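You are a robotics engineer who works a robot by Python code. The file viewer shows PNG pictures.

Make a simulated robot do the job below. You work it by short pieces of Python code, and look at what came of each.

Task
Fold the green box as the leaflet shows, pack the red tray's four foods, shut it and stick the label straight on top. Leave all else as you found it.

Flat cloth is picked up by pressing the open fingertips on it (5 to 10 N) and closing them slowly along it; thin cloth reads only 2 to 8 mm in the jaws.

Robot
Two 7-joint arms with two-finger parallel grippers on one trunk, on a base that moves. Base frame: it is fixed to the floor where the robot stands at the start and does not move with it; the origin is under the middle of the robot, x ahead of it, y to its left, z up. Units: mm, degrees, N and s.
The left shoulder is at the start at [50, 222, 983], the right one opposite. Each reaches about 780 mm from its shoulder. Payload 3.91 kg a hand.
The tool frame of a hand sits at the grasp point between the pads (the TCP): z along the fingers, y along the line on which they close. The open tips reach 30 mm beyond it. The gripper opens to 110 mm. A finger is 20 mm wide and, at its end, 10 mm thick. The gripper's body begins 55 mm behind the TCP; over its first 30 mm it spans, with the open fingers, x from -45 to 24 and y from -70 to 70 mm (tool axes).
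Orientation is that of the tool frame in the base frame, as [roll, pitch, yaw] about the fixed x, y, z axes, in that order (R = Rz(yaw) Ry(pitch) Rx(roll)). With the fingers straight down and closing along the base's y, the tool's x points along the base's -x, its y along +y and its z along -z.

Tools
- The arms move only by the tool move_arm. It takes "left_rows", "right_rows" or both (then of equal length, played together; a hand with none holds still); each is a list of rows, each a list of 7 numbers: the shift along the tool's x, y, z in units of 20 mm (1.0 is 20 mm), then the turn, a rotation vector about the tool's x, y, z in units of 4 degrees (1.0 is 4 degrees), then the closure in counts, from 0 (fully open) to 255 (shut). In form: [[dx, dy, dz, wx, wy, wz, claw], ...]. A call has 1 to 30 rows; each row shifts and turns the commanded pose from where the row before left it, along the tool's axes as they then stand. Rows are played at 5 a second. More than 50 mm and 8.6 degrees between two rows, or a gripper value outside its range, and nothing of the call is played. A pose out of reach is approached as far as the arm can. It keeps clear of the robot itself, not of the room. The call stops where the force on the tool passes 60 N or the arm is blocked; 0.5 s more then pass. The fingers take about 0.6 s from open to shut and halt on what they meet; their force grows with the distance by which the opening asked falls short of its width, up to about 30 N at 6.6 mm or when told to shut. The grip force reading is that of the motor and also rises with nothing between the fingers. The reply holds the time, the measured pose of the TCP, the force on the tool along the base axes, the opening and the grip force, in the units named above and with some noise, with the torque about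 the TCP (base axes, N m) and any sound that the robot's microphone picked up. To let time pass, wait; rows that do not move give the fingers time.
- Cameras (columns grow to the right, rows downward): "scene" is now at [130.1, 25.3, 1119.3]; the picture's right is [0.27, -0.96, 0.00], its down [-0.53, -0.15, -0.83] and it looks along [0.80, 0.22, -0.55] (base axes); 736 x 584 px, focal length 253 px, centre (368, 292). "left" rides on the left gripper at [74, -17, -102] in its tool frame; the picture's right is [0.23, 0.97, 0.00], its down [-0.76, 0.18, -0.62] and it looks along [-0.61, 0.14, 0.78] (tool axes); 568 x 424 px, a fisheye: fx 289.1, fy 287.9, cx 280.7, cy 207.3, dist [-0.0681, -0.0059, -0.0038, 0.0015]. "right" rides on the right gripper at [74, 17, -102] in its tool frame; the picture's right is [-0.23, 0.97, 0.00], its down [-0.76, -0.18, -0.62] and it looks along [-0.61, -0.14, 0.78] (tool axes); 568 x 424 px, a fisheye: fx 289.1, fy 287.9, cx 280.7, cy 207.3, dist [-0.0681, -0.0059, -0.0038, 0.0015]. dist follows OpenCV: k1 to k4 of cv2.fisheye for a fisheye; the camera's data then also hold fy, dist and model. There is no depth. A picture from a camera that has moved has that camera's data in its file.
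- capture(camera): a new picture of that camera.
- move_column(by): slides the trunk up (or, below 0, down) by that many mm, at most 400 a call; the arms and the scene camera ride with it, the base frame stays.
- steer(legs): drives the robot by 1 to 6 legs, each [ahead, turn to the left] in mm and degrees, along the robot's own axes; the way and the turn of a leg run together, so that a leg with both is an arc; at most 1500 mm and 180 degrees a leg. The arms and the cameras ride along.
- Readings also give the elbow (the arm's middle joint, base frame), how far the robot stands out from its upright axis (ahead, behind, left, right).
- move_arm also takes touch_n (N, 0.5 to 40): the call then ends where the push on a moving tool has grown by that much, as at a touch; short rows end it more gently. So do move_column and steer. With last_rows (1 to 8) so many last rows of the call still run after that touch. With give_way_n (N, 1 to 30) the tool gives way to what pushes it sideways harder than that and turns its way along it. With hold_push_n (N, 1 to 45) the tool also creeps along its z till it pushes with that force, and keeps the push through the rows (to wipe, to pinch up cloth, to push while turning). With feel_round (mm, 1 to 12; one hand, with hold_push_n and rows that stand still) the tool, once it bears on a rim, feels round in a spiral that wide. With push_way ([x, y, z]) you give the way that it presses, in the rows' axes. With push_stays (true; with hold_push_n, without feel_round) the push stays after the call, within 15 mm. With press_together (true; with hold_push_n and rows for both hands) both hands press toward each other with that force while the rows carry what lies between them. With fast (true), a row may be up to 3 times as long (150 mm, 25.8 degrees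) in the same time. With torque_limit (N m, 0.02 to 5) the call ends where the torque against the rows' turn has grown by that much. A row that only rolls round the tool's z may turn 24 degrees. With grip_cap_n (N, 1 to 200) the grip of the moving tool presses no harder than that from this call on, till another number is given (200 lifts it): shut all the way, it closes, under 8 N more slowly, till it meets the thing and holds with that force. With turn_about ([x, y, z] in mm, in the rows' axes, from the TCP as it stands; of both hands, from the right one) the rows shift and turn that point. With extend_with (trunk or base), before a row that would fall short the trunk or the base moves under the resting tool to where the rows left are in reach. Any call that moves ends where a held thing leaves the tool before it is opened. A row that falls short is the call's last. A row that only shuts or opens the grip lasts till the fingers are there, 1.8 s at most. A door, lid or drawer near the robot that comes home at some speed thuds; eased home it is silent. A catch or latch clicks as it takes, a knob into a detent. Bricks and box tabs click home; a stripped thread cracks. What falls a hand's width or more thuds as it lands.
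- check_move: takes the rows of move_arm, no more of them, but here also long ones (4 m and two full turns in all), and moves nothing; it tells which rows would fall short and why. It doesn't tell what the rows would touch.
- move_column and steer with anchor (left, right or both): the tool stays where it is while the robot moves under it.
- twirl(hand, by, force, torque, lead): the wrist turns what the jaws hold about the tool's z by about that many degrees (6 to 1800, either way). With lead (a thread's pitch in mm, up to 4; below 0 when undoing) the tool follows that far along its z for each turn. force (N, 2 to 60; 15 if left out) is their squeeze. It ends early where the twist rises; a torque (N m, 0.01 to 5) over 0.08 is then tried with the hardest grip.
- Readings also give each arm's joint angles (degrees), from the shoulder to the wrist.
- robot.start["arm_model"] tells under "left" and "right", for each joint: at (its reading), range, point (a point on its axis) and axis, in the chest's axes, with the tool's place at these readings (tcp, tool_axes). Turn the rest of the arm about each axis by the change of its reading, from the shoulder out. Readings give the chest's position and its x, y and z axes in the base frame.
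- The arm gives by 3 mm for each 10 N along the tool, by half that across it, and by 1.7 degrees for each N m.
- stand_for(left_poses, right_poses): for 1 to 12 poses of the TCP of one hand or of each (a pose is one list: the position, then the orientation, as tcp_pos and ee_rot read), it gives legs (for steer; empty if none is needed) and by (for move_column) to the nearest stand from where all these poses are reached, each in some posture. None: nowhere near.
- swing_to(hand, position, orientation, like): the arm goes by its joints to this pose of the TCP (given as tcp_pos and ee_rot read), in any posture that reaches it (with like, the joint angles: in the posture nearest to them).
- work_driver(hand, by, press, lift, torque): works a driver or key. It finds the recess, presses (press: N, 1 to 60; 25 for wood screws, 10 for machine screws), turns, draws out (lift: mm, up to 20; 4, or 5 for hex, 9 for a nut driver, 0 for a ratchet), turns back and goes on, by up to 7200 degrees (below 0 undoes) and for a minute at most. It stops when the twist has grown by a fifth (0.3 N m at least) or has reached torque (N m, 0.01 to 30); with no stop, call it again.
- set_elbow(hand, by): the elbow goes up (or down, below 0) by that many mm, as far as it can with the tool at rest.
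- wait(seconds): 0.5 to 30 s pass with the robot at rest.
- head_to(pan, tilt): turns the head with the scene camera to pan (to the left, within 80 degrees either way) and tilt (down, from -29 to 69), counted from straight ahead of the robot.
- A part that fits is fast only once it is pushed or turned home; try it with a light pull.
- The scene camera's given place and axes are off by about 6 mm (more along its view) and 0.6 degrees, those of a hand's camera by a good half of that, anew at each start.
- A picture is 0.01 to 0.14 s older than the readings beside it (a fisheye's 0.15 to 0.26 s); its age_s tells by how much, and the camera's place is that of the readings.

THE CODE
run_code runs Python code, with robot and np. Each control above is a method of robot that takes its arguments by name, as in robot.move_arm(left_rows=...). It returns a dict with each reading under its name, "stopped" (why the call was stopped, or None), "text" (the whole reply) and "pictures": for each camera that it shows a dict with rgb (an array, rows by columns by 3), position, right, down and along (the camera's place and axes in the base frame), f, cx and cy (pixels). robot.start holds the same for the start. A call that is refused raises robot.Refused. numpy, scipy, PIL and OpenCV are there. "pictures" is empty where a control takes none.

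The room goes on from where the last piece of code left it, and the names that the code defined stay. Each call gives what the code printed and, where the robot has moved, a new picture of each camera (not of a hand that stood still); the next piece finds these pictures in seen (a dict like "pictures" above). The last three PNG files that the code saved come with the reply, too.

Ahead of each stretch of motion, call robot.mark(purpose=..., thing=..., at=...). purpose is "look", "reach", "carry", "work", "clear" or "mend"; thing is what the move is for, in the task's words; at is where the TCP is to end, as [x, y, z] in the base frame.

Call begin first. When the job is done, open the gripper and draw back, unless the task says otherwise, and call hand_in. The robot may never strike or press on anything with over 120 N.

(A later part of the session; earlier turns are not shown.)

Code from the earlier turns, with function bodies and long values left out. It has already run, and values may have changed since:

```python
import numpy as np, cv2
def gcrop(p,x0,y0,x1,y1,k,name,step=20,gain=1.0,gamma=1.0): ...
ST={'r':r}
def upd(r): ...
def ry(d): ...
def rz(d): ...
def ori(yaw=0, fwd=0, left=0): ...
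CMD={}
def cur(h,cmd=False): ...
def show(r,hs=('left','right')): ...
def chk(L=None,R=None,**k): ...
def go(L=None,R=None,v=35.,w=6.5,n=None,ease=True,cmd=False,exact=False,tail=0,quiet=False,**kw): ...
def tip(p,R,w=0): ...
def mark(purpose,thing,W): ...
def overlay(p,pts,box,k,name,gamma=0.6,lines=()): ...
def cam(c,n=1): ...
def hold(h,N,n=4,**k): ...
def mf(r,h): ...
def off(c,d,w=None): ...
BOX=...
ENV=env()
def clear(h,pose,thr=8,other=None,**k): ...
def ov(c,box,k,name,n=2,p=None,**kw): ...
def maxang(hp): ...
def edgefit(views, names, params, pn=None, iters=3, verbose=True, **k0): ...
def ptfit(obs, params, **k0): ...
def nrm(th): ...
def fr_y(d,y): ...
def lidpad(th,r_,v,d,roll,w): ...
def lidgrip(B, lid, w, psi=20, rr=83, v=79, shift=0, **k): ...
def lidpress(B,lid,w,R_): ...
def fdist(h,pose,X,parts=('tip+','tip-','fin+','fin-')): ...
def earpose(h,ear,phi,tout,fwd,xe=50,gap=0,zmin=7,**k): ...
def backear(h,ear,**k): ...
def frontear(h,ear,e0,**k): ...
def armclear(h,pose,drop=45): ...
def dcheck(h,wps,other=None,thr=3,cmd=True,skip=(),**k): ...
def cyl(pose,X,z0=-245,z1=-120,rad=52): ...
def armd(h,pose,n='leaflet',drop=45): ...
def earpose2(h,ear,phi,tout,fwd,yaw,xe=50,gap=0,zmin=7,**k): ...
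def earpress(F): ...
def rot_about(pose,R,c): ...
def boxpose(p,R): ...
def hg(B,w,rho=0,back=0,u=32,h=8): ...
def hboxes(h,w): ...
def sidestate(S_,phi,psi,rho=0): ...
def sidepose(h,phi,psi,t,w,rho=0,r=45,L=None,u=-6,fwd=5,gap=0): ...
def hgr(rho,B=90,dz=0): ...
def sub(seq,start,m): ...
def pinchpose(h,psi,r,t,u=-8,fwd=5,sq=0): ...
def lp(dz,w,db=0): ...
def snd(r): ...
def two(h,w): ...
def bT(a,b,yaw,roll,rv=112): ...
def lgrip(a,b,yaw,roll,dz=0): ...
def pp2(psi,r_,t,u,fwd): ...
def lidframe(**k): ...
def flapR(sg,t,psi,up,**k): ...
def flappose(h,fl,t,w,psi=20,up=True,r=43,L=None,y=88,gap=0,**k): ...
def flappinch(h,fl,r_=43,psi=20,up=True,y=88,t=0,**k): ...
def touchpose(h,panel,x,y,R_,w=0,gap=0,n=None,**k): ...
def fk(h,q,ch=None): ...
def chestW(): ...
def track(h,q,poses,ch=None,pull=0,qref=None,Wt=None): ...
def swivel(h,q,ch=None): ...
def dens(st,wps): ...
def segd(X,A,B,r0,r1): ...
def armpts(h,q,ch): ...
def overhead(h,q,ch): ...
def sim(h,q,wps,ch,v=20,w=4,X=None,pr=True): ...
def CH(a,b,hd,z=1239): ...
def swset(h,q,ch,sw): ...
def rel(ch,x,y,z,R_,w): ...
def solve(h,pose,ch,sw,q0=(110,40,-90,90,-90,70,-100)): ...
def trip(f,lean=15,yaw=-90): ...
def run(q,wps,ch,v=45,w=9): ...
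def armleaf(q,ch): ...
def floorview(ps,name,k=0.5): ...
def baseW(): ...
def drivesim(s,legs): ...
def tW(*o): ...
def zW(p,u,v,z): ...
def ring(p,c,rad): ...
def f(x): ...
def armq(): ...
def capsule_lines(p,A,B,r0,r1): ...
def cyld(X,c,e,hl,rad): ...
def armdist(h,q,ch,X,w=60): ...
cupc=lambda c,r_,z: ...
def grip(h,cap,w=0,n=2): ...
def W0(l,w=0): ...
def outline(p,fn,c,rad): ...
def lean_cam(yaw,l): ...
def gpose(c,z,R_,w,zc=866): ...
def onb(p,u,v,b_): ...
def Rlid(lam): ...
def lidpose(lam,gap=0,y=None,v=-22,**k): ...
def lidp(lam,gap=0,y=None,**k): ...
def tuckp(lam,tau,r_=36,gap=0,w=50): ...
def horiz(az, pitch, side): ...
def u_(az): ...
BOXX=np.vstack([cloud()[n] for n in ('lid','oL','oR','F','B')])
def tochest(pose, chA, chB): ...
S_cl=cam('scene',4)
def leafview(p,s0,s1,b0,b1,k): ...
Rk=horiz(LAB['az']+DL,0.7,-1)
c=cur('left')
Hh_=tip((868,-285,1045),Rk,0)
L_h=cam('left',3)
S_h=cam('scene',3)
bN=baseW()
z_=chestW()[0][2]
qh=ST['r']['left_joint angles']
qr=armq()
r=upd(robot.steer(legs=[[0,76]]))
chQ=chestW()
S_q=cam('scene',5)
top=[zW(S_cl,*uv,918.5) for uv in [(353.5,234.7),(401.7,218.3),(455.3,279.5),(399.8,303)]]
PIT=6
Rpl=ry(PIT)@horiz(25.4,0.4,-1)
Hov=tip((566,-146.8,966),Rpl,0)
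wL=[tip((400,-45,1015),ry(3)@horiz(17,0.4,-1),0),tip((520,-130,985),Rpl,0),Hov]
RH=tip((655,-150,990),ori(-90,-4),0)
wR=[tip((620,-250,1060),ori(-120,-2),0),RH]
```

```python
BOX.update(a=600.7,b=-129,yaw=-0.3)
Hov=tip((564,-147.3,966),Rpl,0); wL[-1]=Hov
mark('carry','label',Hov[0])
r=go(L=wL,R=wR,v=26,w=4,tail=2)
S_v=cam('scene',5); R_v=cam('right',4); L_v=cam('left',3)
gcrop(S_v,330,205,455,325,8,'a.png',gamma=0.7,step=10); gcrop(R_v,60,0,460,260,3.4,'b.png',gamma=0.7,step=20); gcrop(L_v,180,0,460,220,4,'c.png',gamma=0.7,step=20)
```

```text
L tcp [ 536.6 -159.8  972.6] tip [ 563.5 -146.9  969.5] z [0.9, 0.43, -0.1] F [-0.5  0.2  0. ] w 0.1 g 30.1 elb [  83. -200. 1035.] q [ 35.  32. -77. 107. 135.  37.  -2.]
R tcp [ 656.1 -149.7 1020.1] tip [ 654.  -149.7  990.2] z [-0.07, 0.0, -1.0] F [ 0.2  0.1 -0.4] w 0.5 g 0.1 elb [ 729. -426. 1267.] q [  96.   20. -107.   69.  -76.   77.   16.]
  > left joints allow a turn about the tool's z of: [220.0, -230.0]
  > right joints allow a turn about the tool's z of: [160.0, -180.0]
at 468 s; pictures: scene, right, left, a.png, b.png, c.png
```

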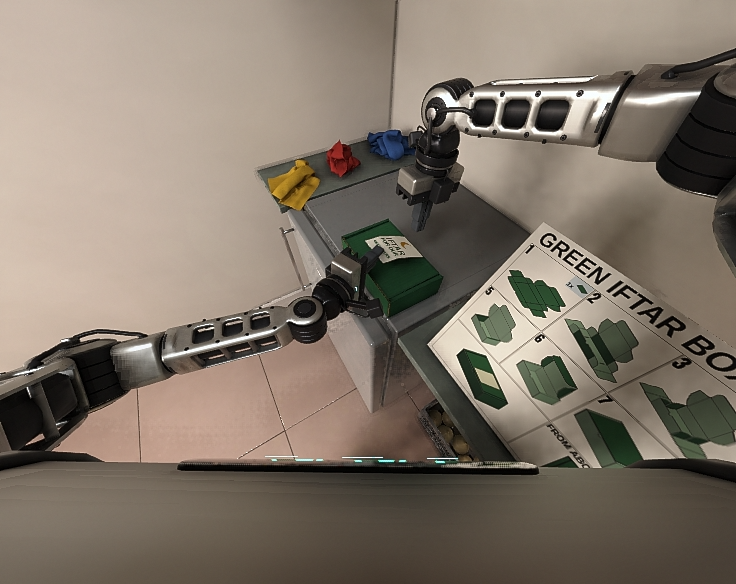

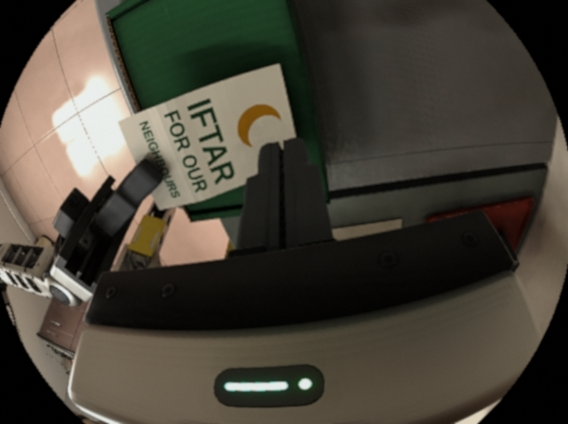

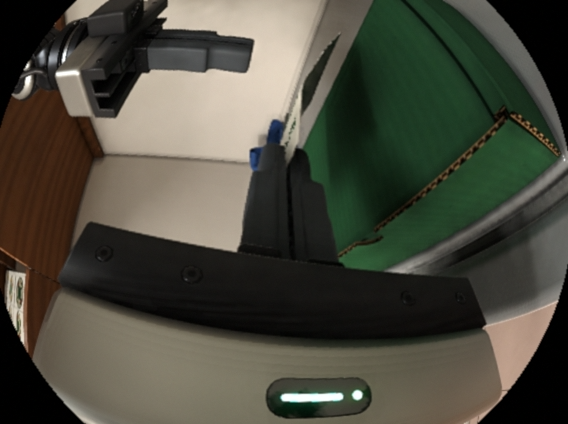

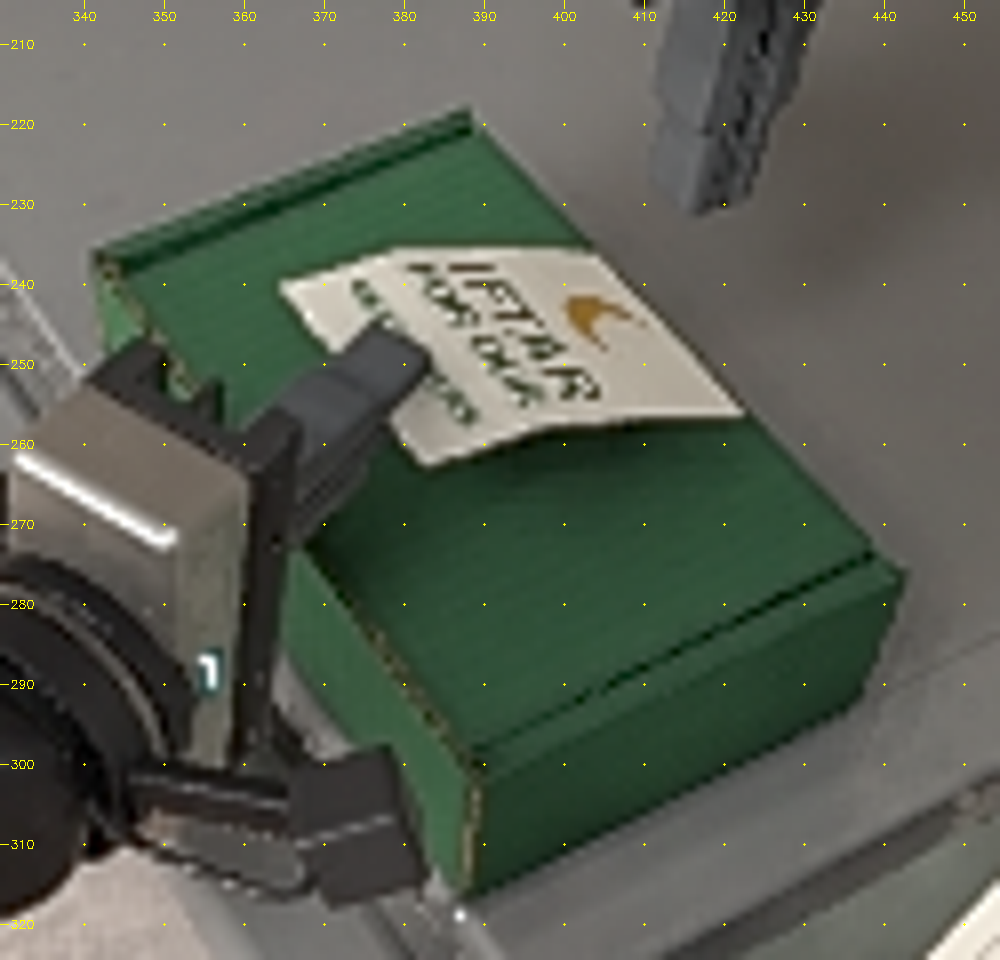

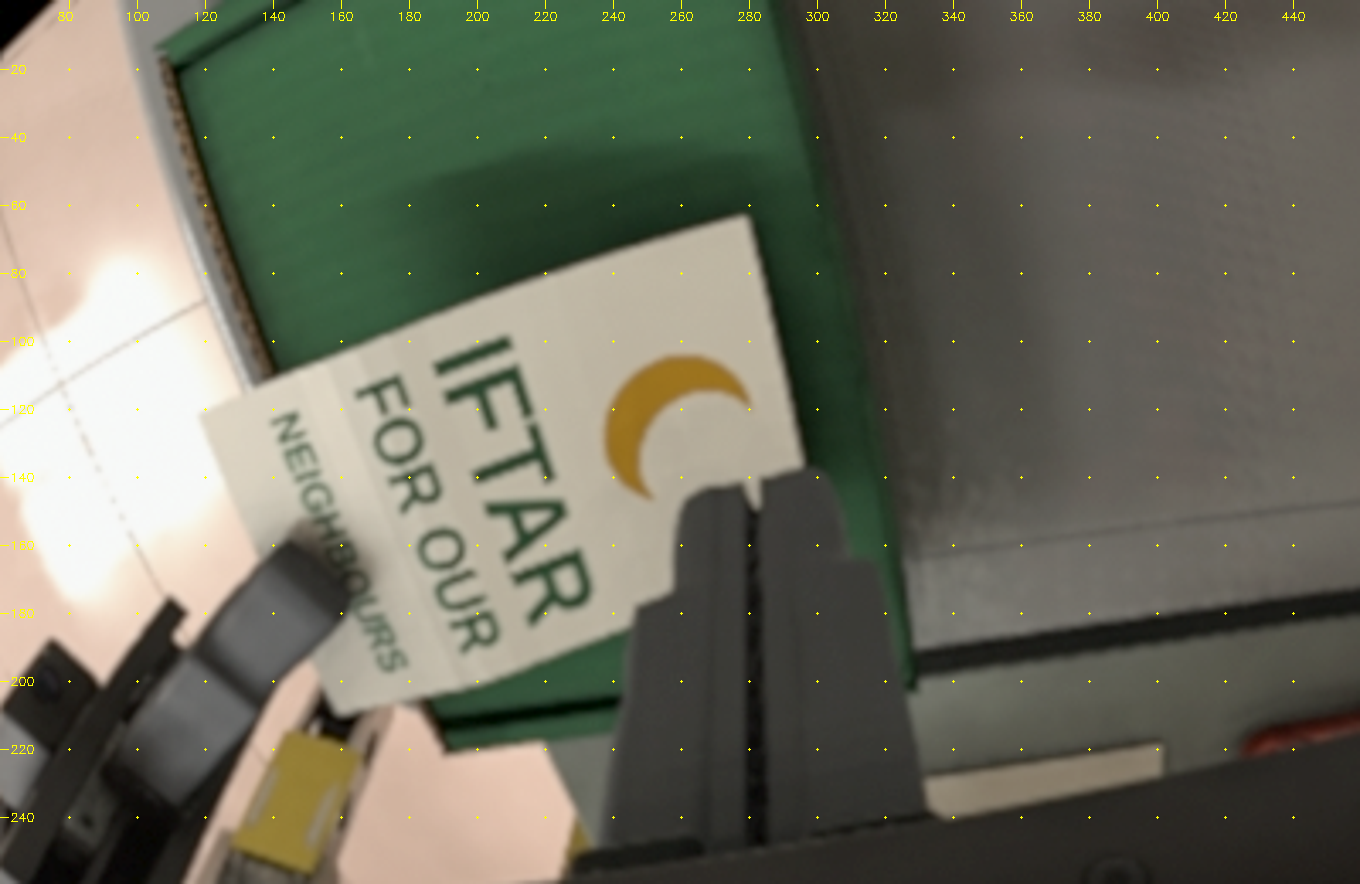

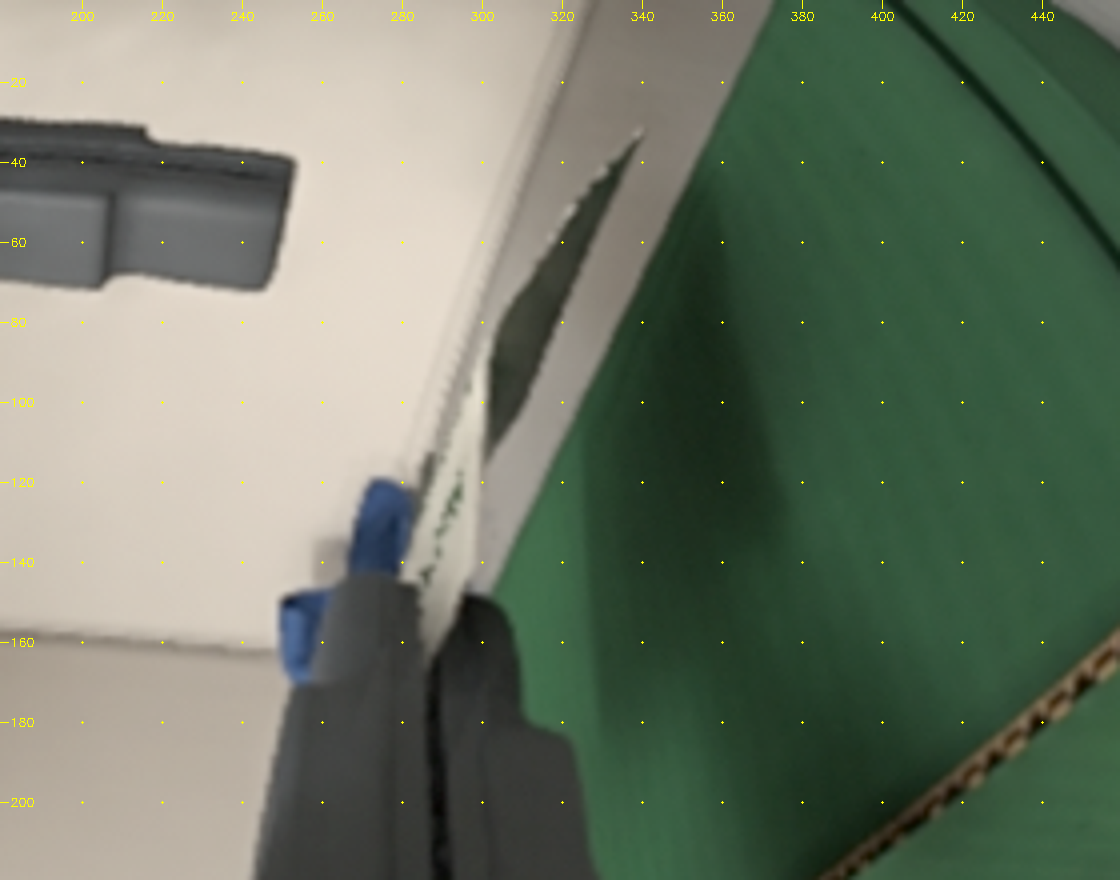

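```python
nl=tW((S_v,364.2,239.7),(R_v,118,121.3)); nr=tW((S_v,382.5,263),(R_v,159.3,210.8)); fl_=tW((S_v,404,235.6),(R_v,279.7,62.3)); fr_=tW((S_v,423,256.5),(L_v,340,31.5))
print('label near L,R',nl,nr,'far L,R',fl_,fr_)
b1=tW((S_v,340.5,235.8),(R_v,105.5,14)); b2=tW((S_v,389,302.5),(R_v,190,221.5),(L_v,509,112)); b3=tW((S_v,443,276),(R_v,329.5,203))
print('box FL,FR,BR',b1,b2,b3)
print('scene top',[zW(S_v,*uv,917.5).tolist() for uv in [(340.5,235.8),(388.5,217.7),(443,276),(389,302.5)]])
print('right top',[zW(R_v,*uv,917.5).tolist() for uv in [(105.5,14),(190,221.5),(329.5,203),(285,0),(320,143)]])
v=fl_[0]-nl[0]; print('left edge az',np.degrees(np.arctan2(v[1],v[0]))); v=fr_[0]-nr[0]; print('right edge az',np.degrees(np.arctan2(v[1],v[0])))
v=nl[0]-nr[0]; print('near edge az',np.degrees(np.arctan2(v[1],v[0]))-90)
zf=fl_[0][2]; e1=zW(R_v,279.7,62.3,zf); e2=zW(R_v,296.3,136,zf); v=e1-e2; print('far edge az (right cam)',np.degrees(np.arctan2(v[1],v[0]))-90)
zn=nl[0][2]; e1=zW(R_v,118,121.3,zn); e2=zW(R_v,159.3,210.8,zn); v=e1-e2; print('near edge az (right cam)',np.degrees(np.arctan2(v[1],v[0]))-90)
e1=zW(R_v,105.5,14,917.5); e2=zW(R_v,190,221.5,917.5); v=e1-e2; print('box front az (right cam)',np.degrees(np.arctan2(v[1],v[0]))-90)
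```

```text
label near L,R (array([ 549.4, -106.7,  969.9]), [1.9, 1.9]) (array([ 547.8, -184.5,  971.3]), [1.2, 1.2]) far L,R (array([ 657.7, -108.4,  934.6]), [1.5, 1.5]) (array([ 653.7, -186.6,  936.2]), [0.2, 0.2])
box FL,FR,BR (array([531. , -13.2, 916.2]), [1.1, 1.1]) (array([ 530.8, -243. ,  917.6]), [2.0, 0.5, 1.8]) (array([ 671.5, -243.6,  916.6]), [0.9, 0.9])
scene top [[530.2, -13.2, 917.5], [672.3, -14.7, 917.5], [669.9, -243.8, 917.5], [528.8, -242.9, 917.5]]
right top [[532.8, -14.6, 917.5], [531.3, -242.8, 917.5], [672.3, -243.5, 917.5], [671.6, -65.3, 917.5], [673.0, -182.2, 917.5]]
left edge az -0.8993058756406751
right edge az -1.1360280396880822
near edge az -1.1781532949283076
far edge az (right cam) -1.0285390450876122
near edge az (right cam) -2.6324348689865076
box front az (right cam) -0.3766101293625468
at 468 s; pictures: none, as the robot has not moved
```

```python
BOX.update(a=601.2,b=-128.4,yaw=-0.4)
c=cur('left'); ctr=np.array([602,-146.5,950.])
c1=rot_about(c,rz(0.7),ctr); p1=off(c1,(3,-1.4,-14)); p2=off(c1,(3,-1.4,-18.5)); p3=off(c1,(0.6,-1.4,-27)); p4=off(c1,(-0.9,-1.4,-35))
print(np.round(p4[0]+30*p4[1][:,2],1))
mark('work','label',p4[0])
r=go(L=sub([p1,p2,p3,p4],c,[3,2,2,3]),exact=True,tail=2); print(mf(r,'left'),snd(r))
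S_v=cam('scene',4); R_v=cam('right',3); L_v=cam('left',3)
def labrect(a_=602,b_=-147.9,yaw=-0.4,z=917.5): return [np.array([a_,b_,z])+rz(yaw)@np.array([x,y,0]) for x,y in [(-56.6,-38.5),(56.6,-38.5),(56.6,38.5),(-56.6,38.5),(-56.6,-38.5)]]
overlay(R_v,[],(60,0,460,260),3.4,'b.png',lines=[labrect()]); overlay(S_v,[],(330,205,455,325),8,'a.png',lines=[labrect()]); gcrop(L_v,180,0,460,220,4,'c.png',gamma=0.7,step=0)
```

```text
[ 562.6 -148.7  934.5]
L tcp [ 535.5 -164.1  935.1] tip [ 562.3 -150.9  932. ] z [0.89, 0.44, -0.1] F [0.2 0.4 0.1] w 0.1 g 29.9 elb [  87. -217. 1015.] q [ 30.  30. -76. 100. 125.  34.   5.]
  > left joints allow a turn about the tool's z of: [220.0, -230.0]
[ 0.2 -0.1 -0.1] []
at 472 s; pictures: scene, left, b.png, a.png, c.png
```

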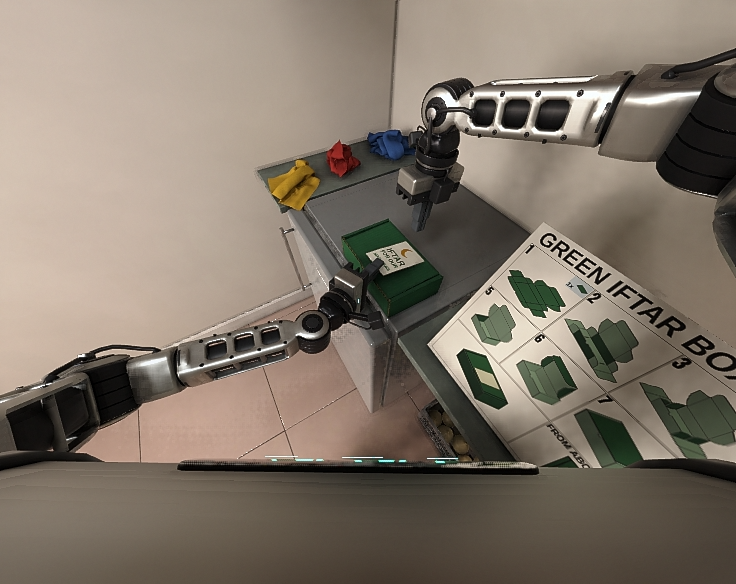

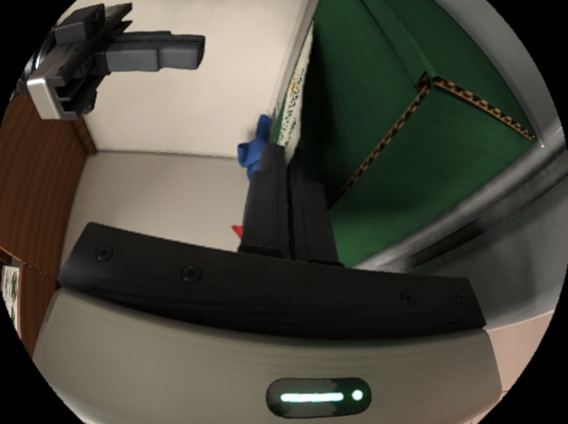

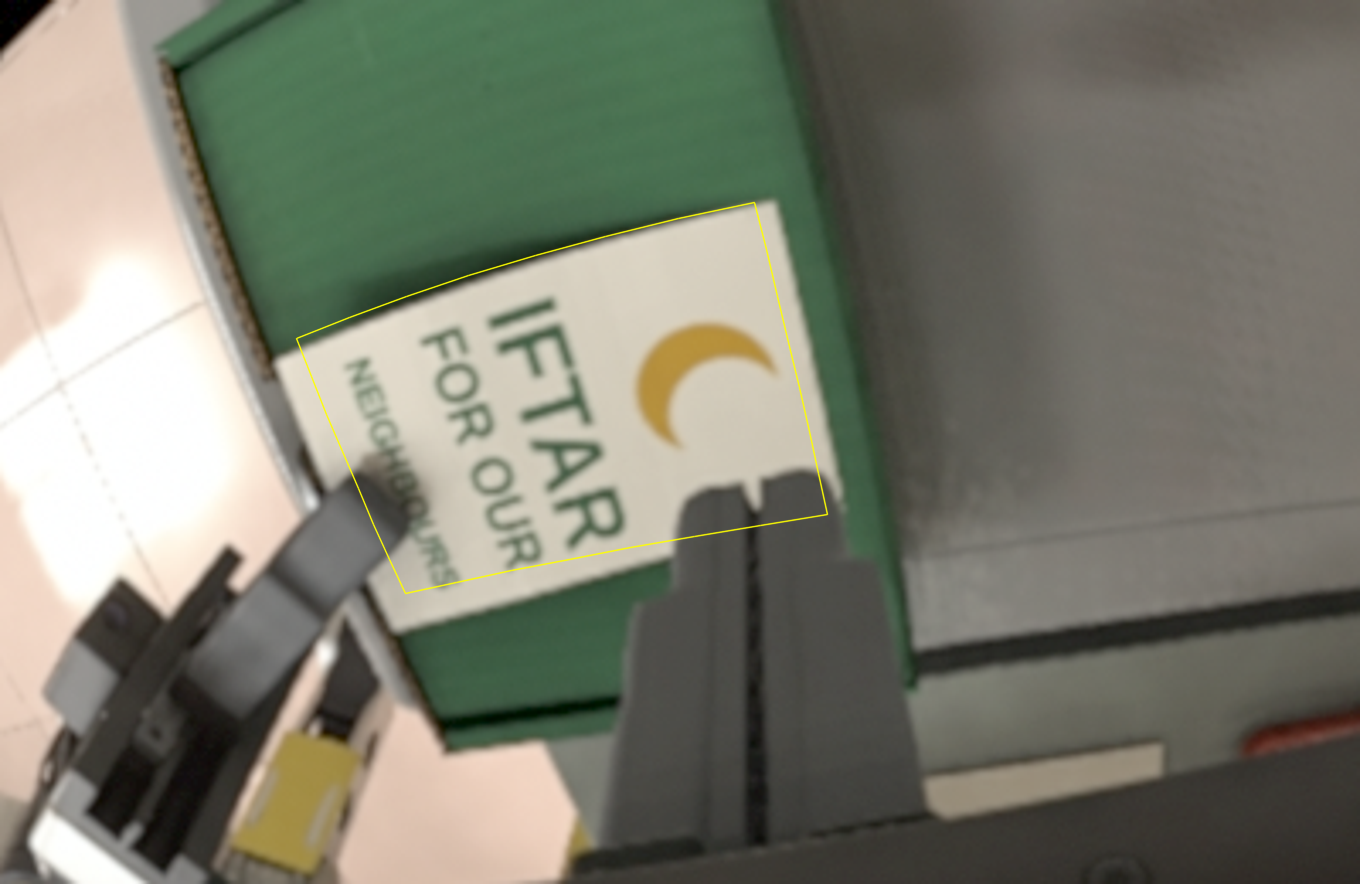

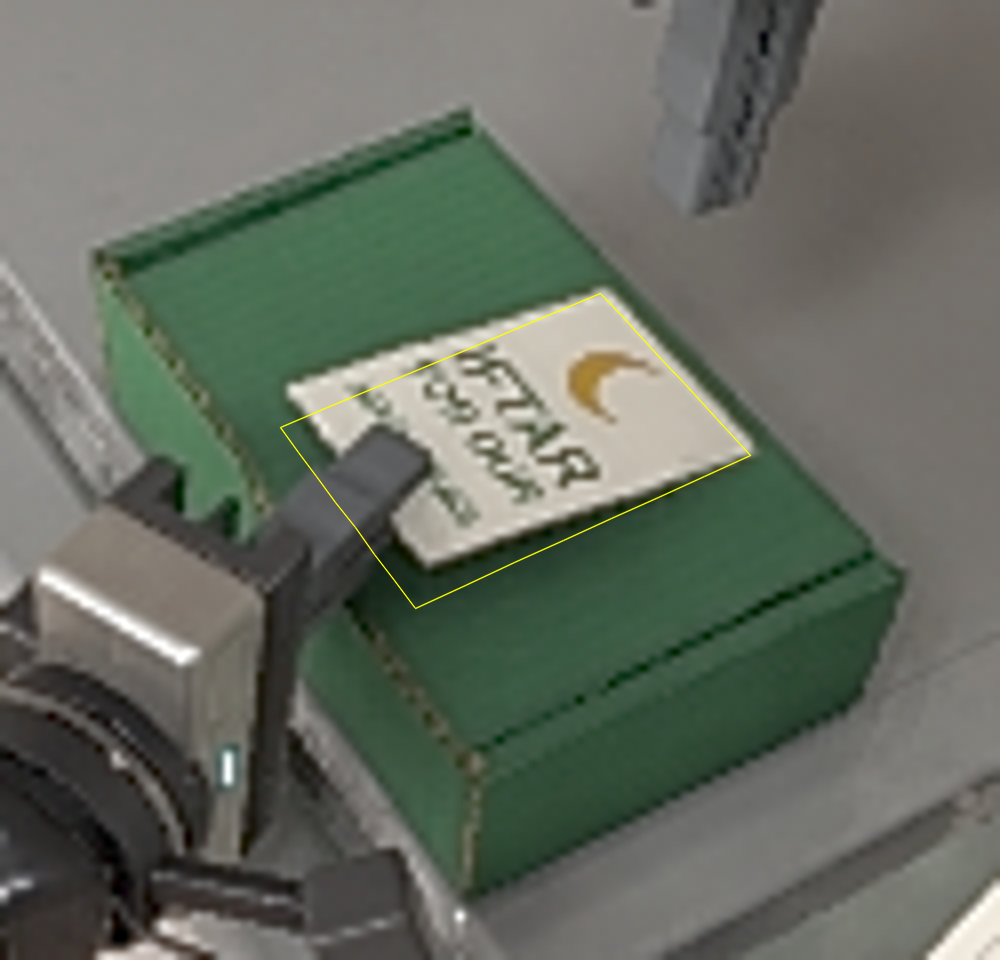

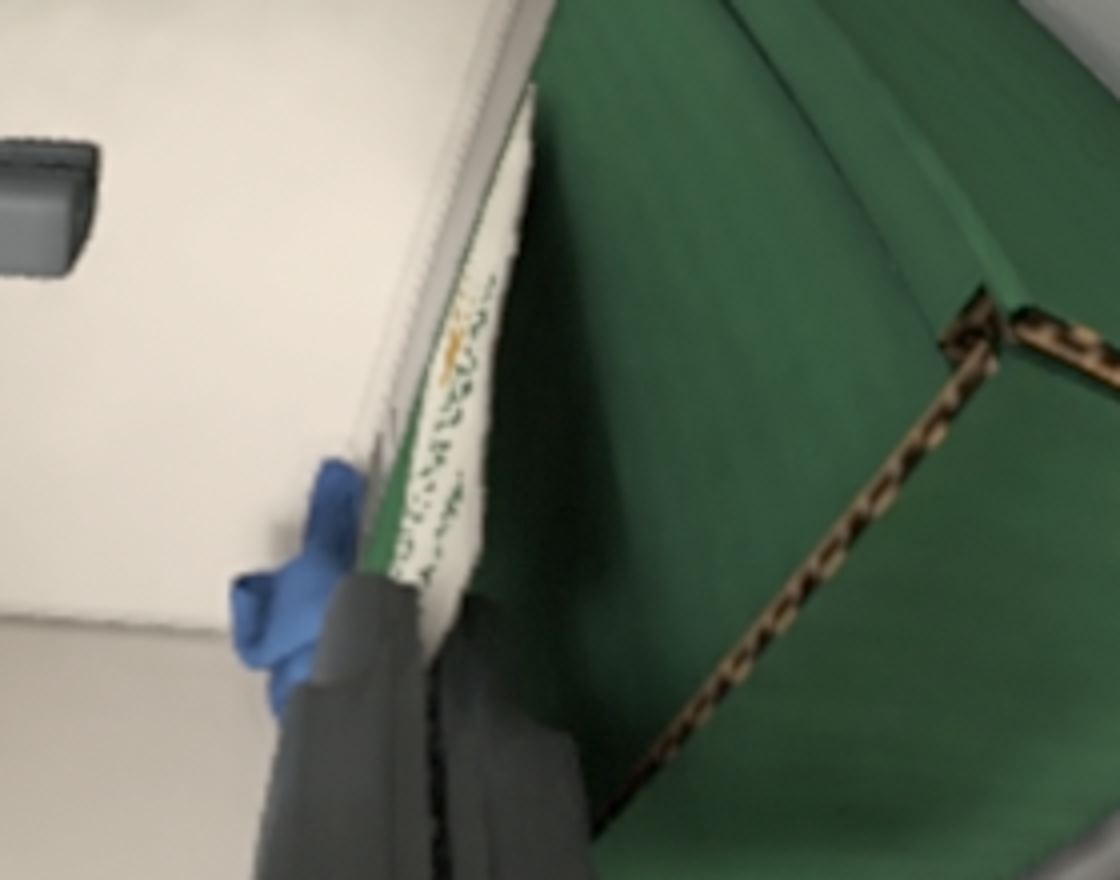

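```python
print(BOX)
show(ST['r'])
```

```text
{'a': 601.2, 'b': -128.4, 'yaw': -0.4, 'z': 851.0, 'F': 91, 'B': 90, 'lid': 90, 'tuck': 90, 'fl': 103.10364032991974, 'fr': 91, 'eFL': 91, 'eFR': 89, 'eBL': 93, 'eBR': 90, 'oL': 90, 'oR': 90, 'sL': 82, 'sR': 82, 'iL': 98, 'iR': 98, 'pitch': 0, 'roll': 0, 'rv': 112}
L tcp [ 535.5 -164.1  935.1] tip [ 562.3 -150.9  932. ] z [0.89, 0.44, -0.1] F [0.2 0.4 0.1] w 0.1 g 29.9 elb [  87. -217. 1015.] q [ 30.  30. -76. 100. 125.  34.   5.]
R tcp [ 656.1 -149.7 1020.1] tip [ 654.  -149.7  990.2] z [-0.07, 0.0, -1.0] F [-1.   0.3 -0.4] w 0.5 g 0.1 elb [ 729. -426. 1267.] q [  96.   20. -107.   69.  -76.   77.   16.]
  > left joints allow a turn about the tool's z of: [220.0, -230.0]
at 472 s; pictures: none, as the robot has not moved
```

```python
pR=cam('right',3); pS=cam('scene',3); pL=cam('left',3)
overlay(pR,[],(60,0,460,260),2.5,'r.png',lines=[labrect()])
overlay(pS,[],(330,205,455,325),7,'s.png',lines=[labrect()])
overlay(pL,[],(0,0,568,424),1.6,'l.png',lines=[labrect()])
```

```text
at 472 s; pictures: r.png, s.png, l.png
```

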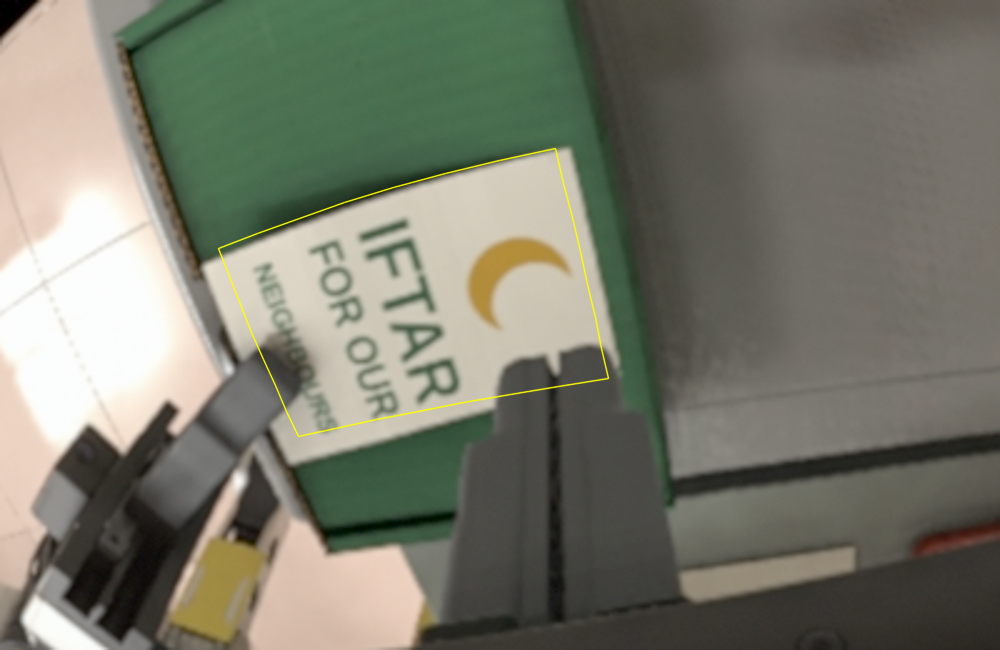

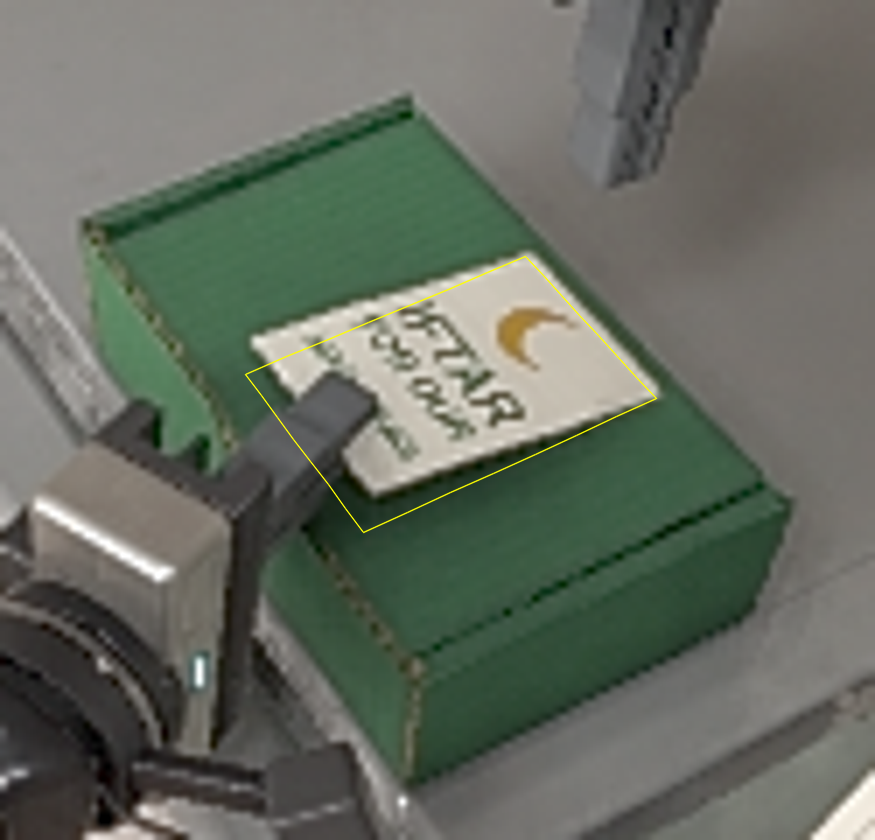

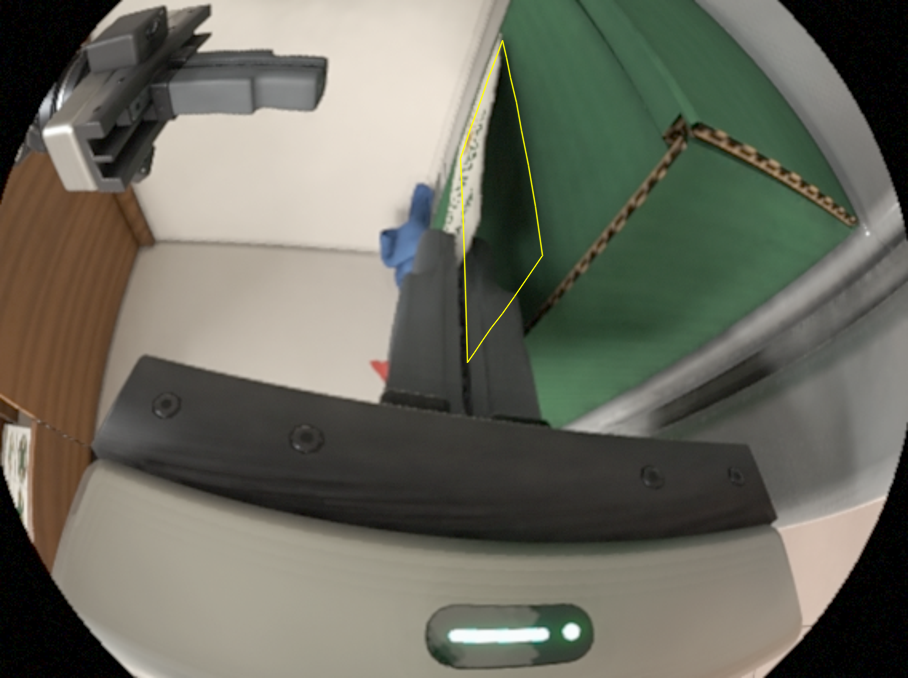

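```python
def px(x,y,box=(60,0),k=2.5): return (box[0]+x/k-0.5, box[1]+y/k-0.5)
for nm,(x,y),z in [('lab far-left',(571,148),917.5),('lab far edge lower',(612,345),917.5),('lid back edge up',(583,90),916.5),('lid back edge mid',(640,380),916.5),('lid front up',(135,55),916.5),('lid front low',(330,535),916.5),('lab near-left',(202,263),934),('lab near-right',(296,466),934)]:
    print(nm, zW(pR,*px(x,y),z))
gcrop(pR,250,30,350,170,7,'r.png',gamma=0.6,step=10)
```

```text
lab far-left [ 663.3 -110.6  917.5]
lab far edge lower [ 661.8 -175.4  917.5]
lid back edge up [670.5 -93.9 916.5]
lid back edge mid [ 668.2 -189.8  916.5]
lid front up [538.3 -26.8 916.5]
lid front low [ 537.1 -233.7  916.5]
lab near-left [ 548.9 -109.1  934. ]
lab near-right [ 549.8 -188.8  934. ]
at 472 s; pictures: r.png
```

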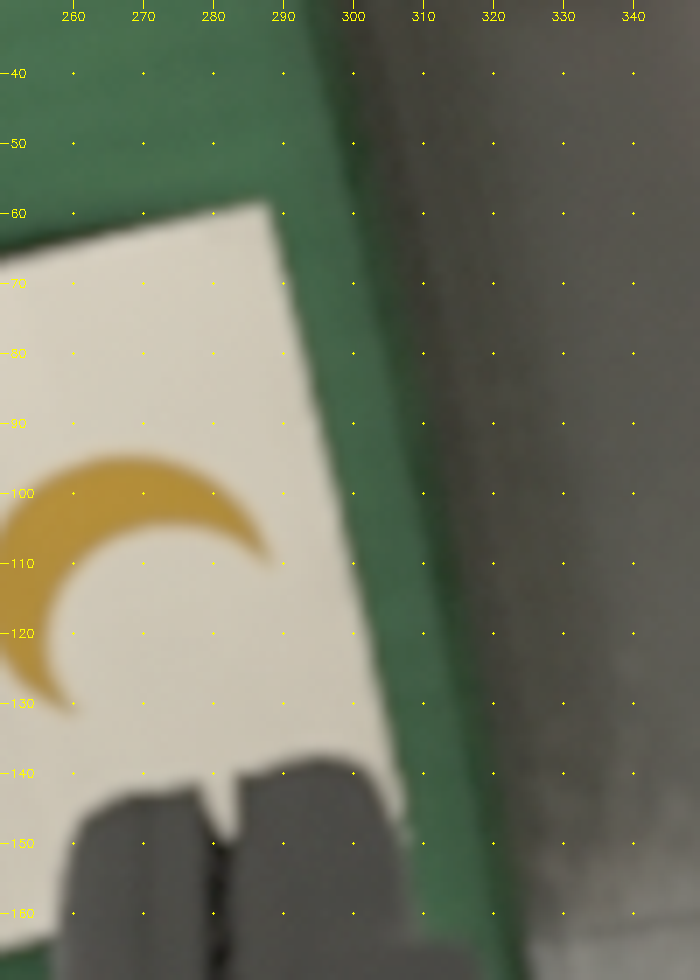

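```python
RP=ori(-90,-4)
mark('work','label: press far end onto the lid',[651,-148.5,947])
r=go(R=[tip([649,-148.5,927],RP,0)],v=30,cmd=True)
r=go(R=[tip([649,-148.5,909],RP,0)],v=2.5,ease=False,cmd=True,touch_n=7)
show(r)
```

```text
R tcp [ 651.5 -148.9  955.5] tip [ 649.3 -148.9  925.6] z [-0.07, 0.0, -1.0] F [ 0.1 -0.2 -1.1] w 0.5 g 0.1 elb [ 721. -417. 1235.] q [  90.   18. -110.   66.  -77.   70.   15.]
  > right joints allow a turn about the tool's z of: [160.0, -180.0]
STOPPED: stopped in row 7 (right hand): the force on the tool changed by as much as was asked; the commanded pose now lies on the row's line, as far along as the tool got
R tcp [ 650.5 -147.7  949.9] tip [ 648.3 -147.7  920. ] z [-0.07, 0.0, -1.0] F [ 0.1 -0.3  0.2] w 0.5 g 0.1 elb [ 720. -419. 1229.] q [  89.   18. -110.   65.  -78.   70.   15.]
  > right joints allow a turn about the tool's z of: [160.0, -180.0]
  > stopped in row 7 (right hand): the force on the tool changed by as much as was asked; the commanded pose now lies on the row's line, as far along as the tool got
STOPPED: stopped in row 7 (right hand): the force on the tool changed by as much as was asked; the commanded pose now lies on the row's line, as far along as the tool got
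L tcp [ 535.4 -163.8  934.9] tip [ 562.2 -150.6  931.9] z [0.89, 0.44, -0.1] F [ 0.1  1.  -0.3] w 0.1 g 30.3 elb [  87. -217. 1015.] q [ 30.  30. -76. 100. 125.  34.   4.]
R tcp [ 650.5 -147.7  949.9] tip [ 648.3 -147.7  920. ] z [-0.07, 0.0, -1.0] F [ 0.1 -0.3  0.2] w 0.5 g 0.1 elb [ 720. -419. 1229.] q [  89.   18. -110.   65.  -78.   70.   15.]
  > right joints allow a turn about the tool's z of: [160.0, -180.0]
  > stopped in row 7 (right hand): the force on the tool changed by as much as was asked; the commanded pose now lies on the row's line, as far along as the tool got
at 475 s; pictures: scene, right
```

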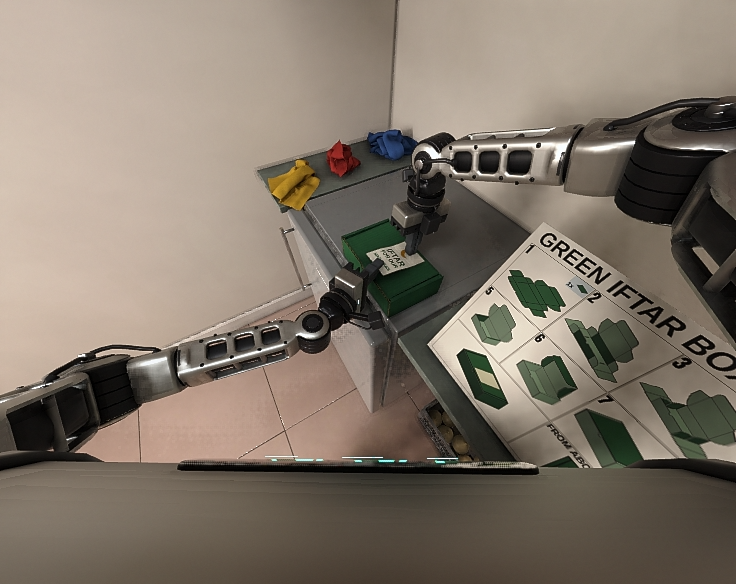

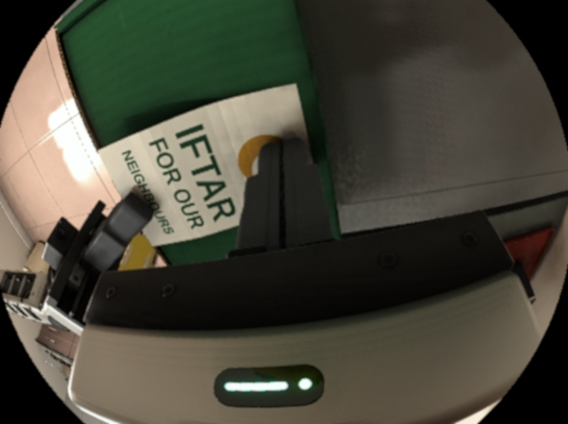

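```python
r=hold('right',9,n=5)
print(mf(r,'right'))
pR=cam('right',2); pS=cam('scene',2)
overlay(pR,[],(60,0,460,260),2.5,'r.png',lines=[labrect()])
overlay(pS,[],(330,205,455,325),7,'s.png',lines=[labrect()])
```

```text
R tcp [ 651.2 -148.1  948.4] tip [ 649.1 -148.   918.5] z [-0.07, 0.0, -1.0] F [-1.3 -2.4  6.8] w 0.0 g 0.1 elb [ 720. -411. 1234.] q [  89.   18. -110.   65.  -78.   70.   15.]
  > right joints allow a turn about the tool's z of: [160.0, -180.0]
[ 0.  -0.5  7.1]
at 476 s; pictures: scene, r.png, s.png
```

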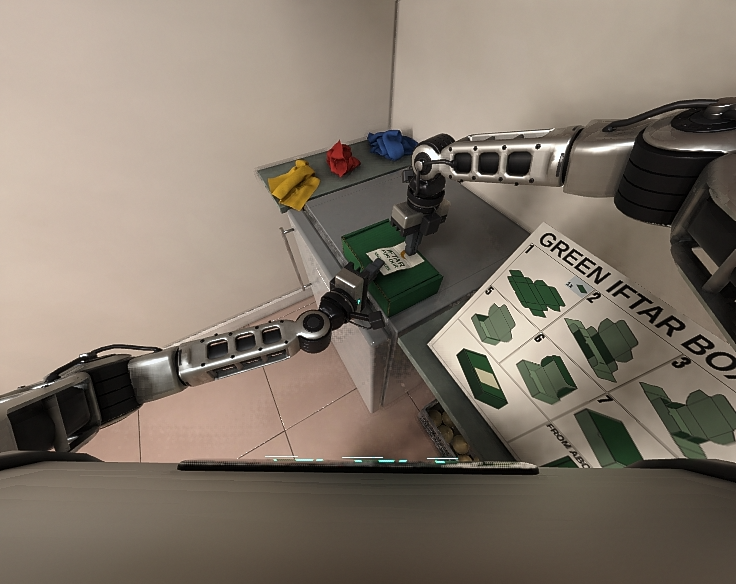

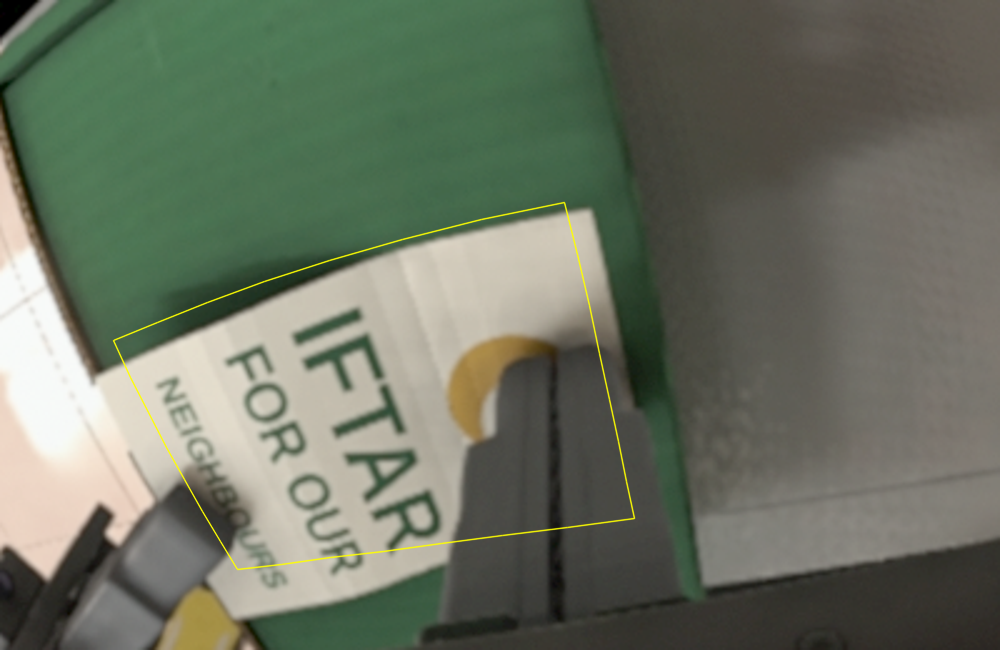

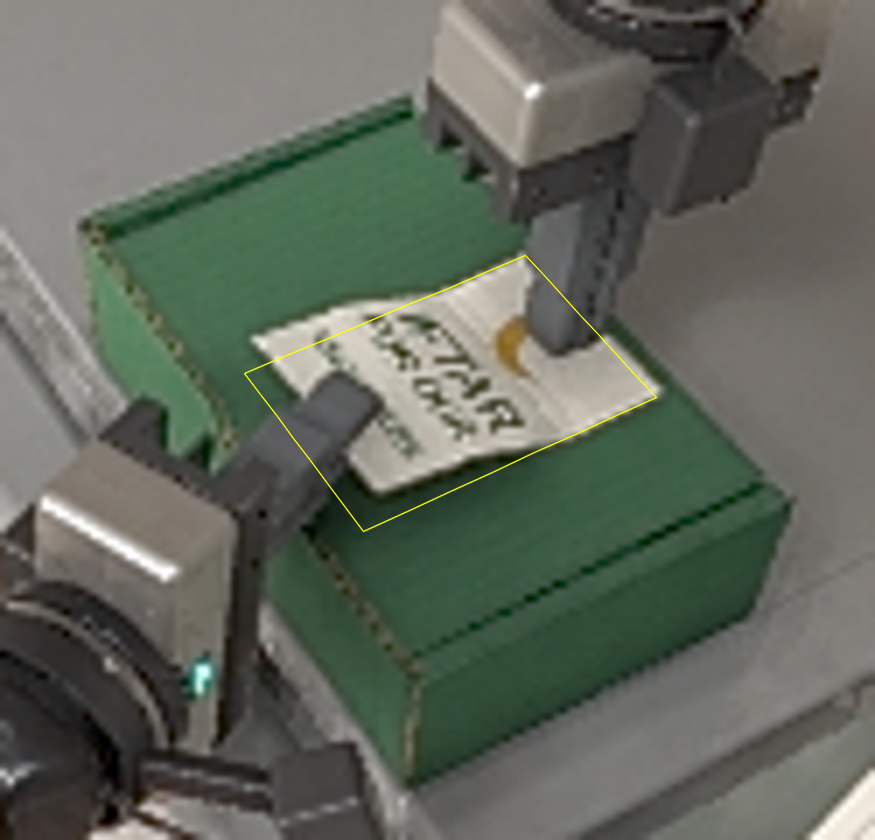

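```python
c=cur('left',True)
print(c[0])
mark('clear','label: let go of the near end',c[0]+np.array([-62,-14,8]))
seq=[off(c,[0,0,2.5],6),off(c,[0,0,4.5],10),off(c,[-1,0,4.5],10),off(c,[-5,0,4.5],10),off(c,[-11,0,4.5],10),off(c,[-18,0,4.5],10),off(c,[-27,-1,4.5],10),off(c,[-38,-4,5],10),off(c,[-52,-9,6],10),off(c,[-62,-14,8],10)]
r=go(L=seq,exact=True,cmd=True)
show(r,('right',))
pR=cam('right',2); pS=cam('scene',2)
overlay(pR,[],(60,0,460,260),2.5,'r.png',lines=[labrect()])
overlay(pS,[],(330,205,455,325),7,'s.png',lines=[labrect()])
```

```text
[ 535.9 -162.   937.6]
L tcp [ 473.9 -178.5  946.7] tip [ 500.6 -165.3  943.7] z [0.89, 0.44, -0.1] F [ 0.6 -0.1  0.4] w 9.9 g 0.1 elb [  28. -223. 1029.] q [ 25.  41. -75. 112. 122.  36.   6.]
  > left joints allow a turn about the tool's z of: [210.0, -230.0]
R tcp [ 650.9 -148.1  948.3] tip [ 648.9 -148.   918.4] z [-0.07, 0.0, -1.0] F [0.3 0.3 9.1] w 0.6 g 0.0 elb [ 721. -417. 1230.] q [  89.   18. -110.   65.  -78.   69.   15.]
  > left joints allow a turn about the tool's z of: [210.0, -230.0]
at 478 s; pictures: scene, left, r.png, s.png
```

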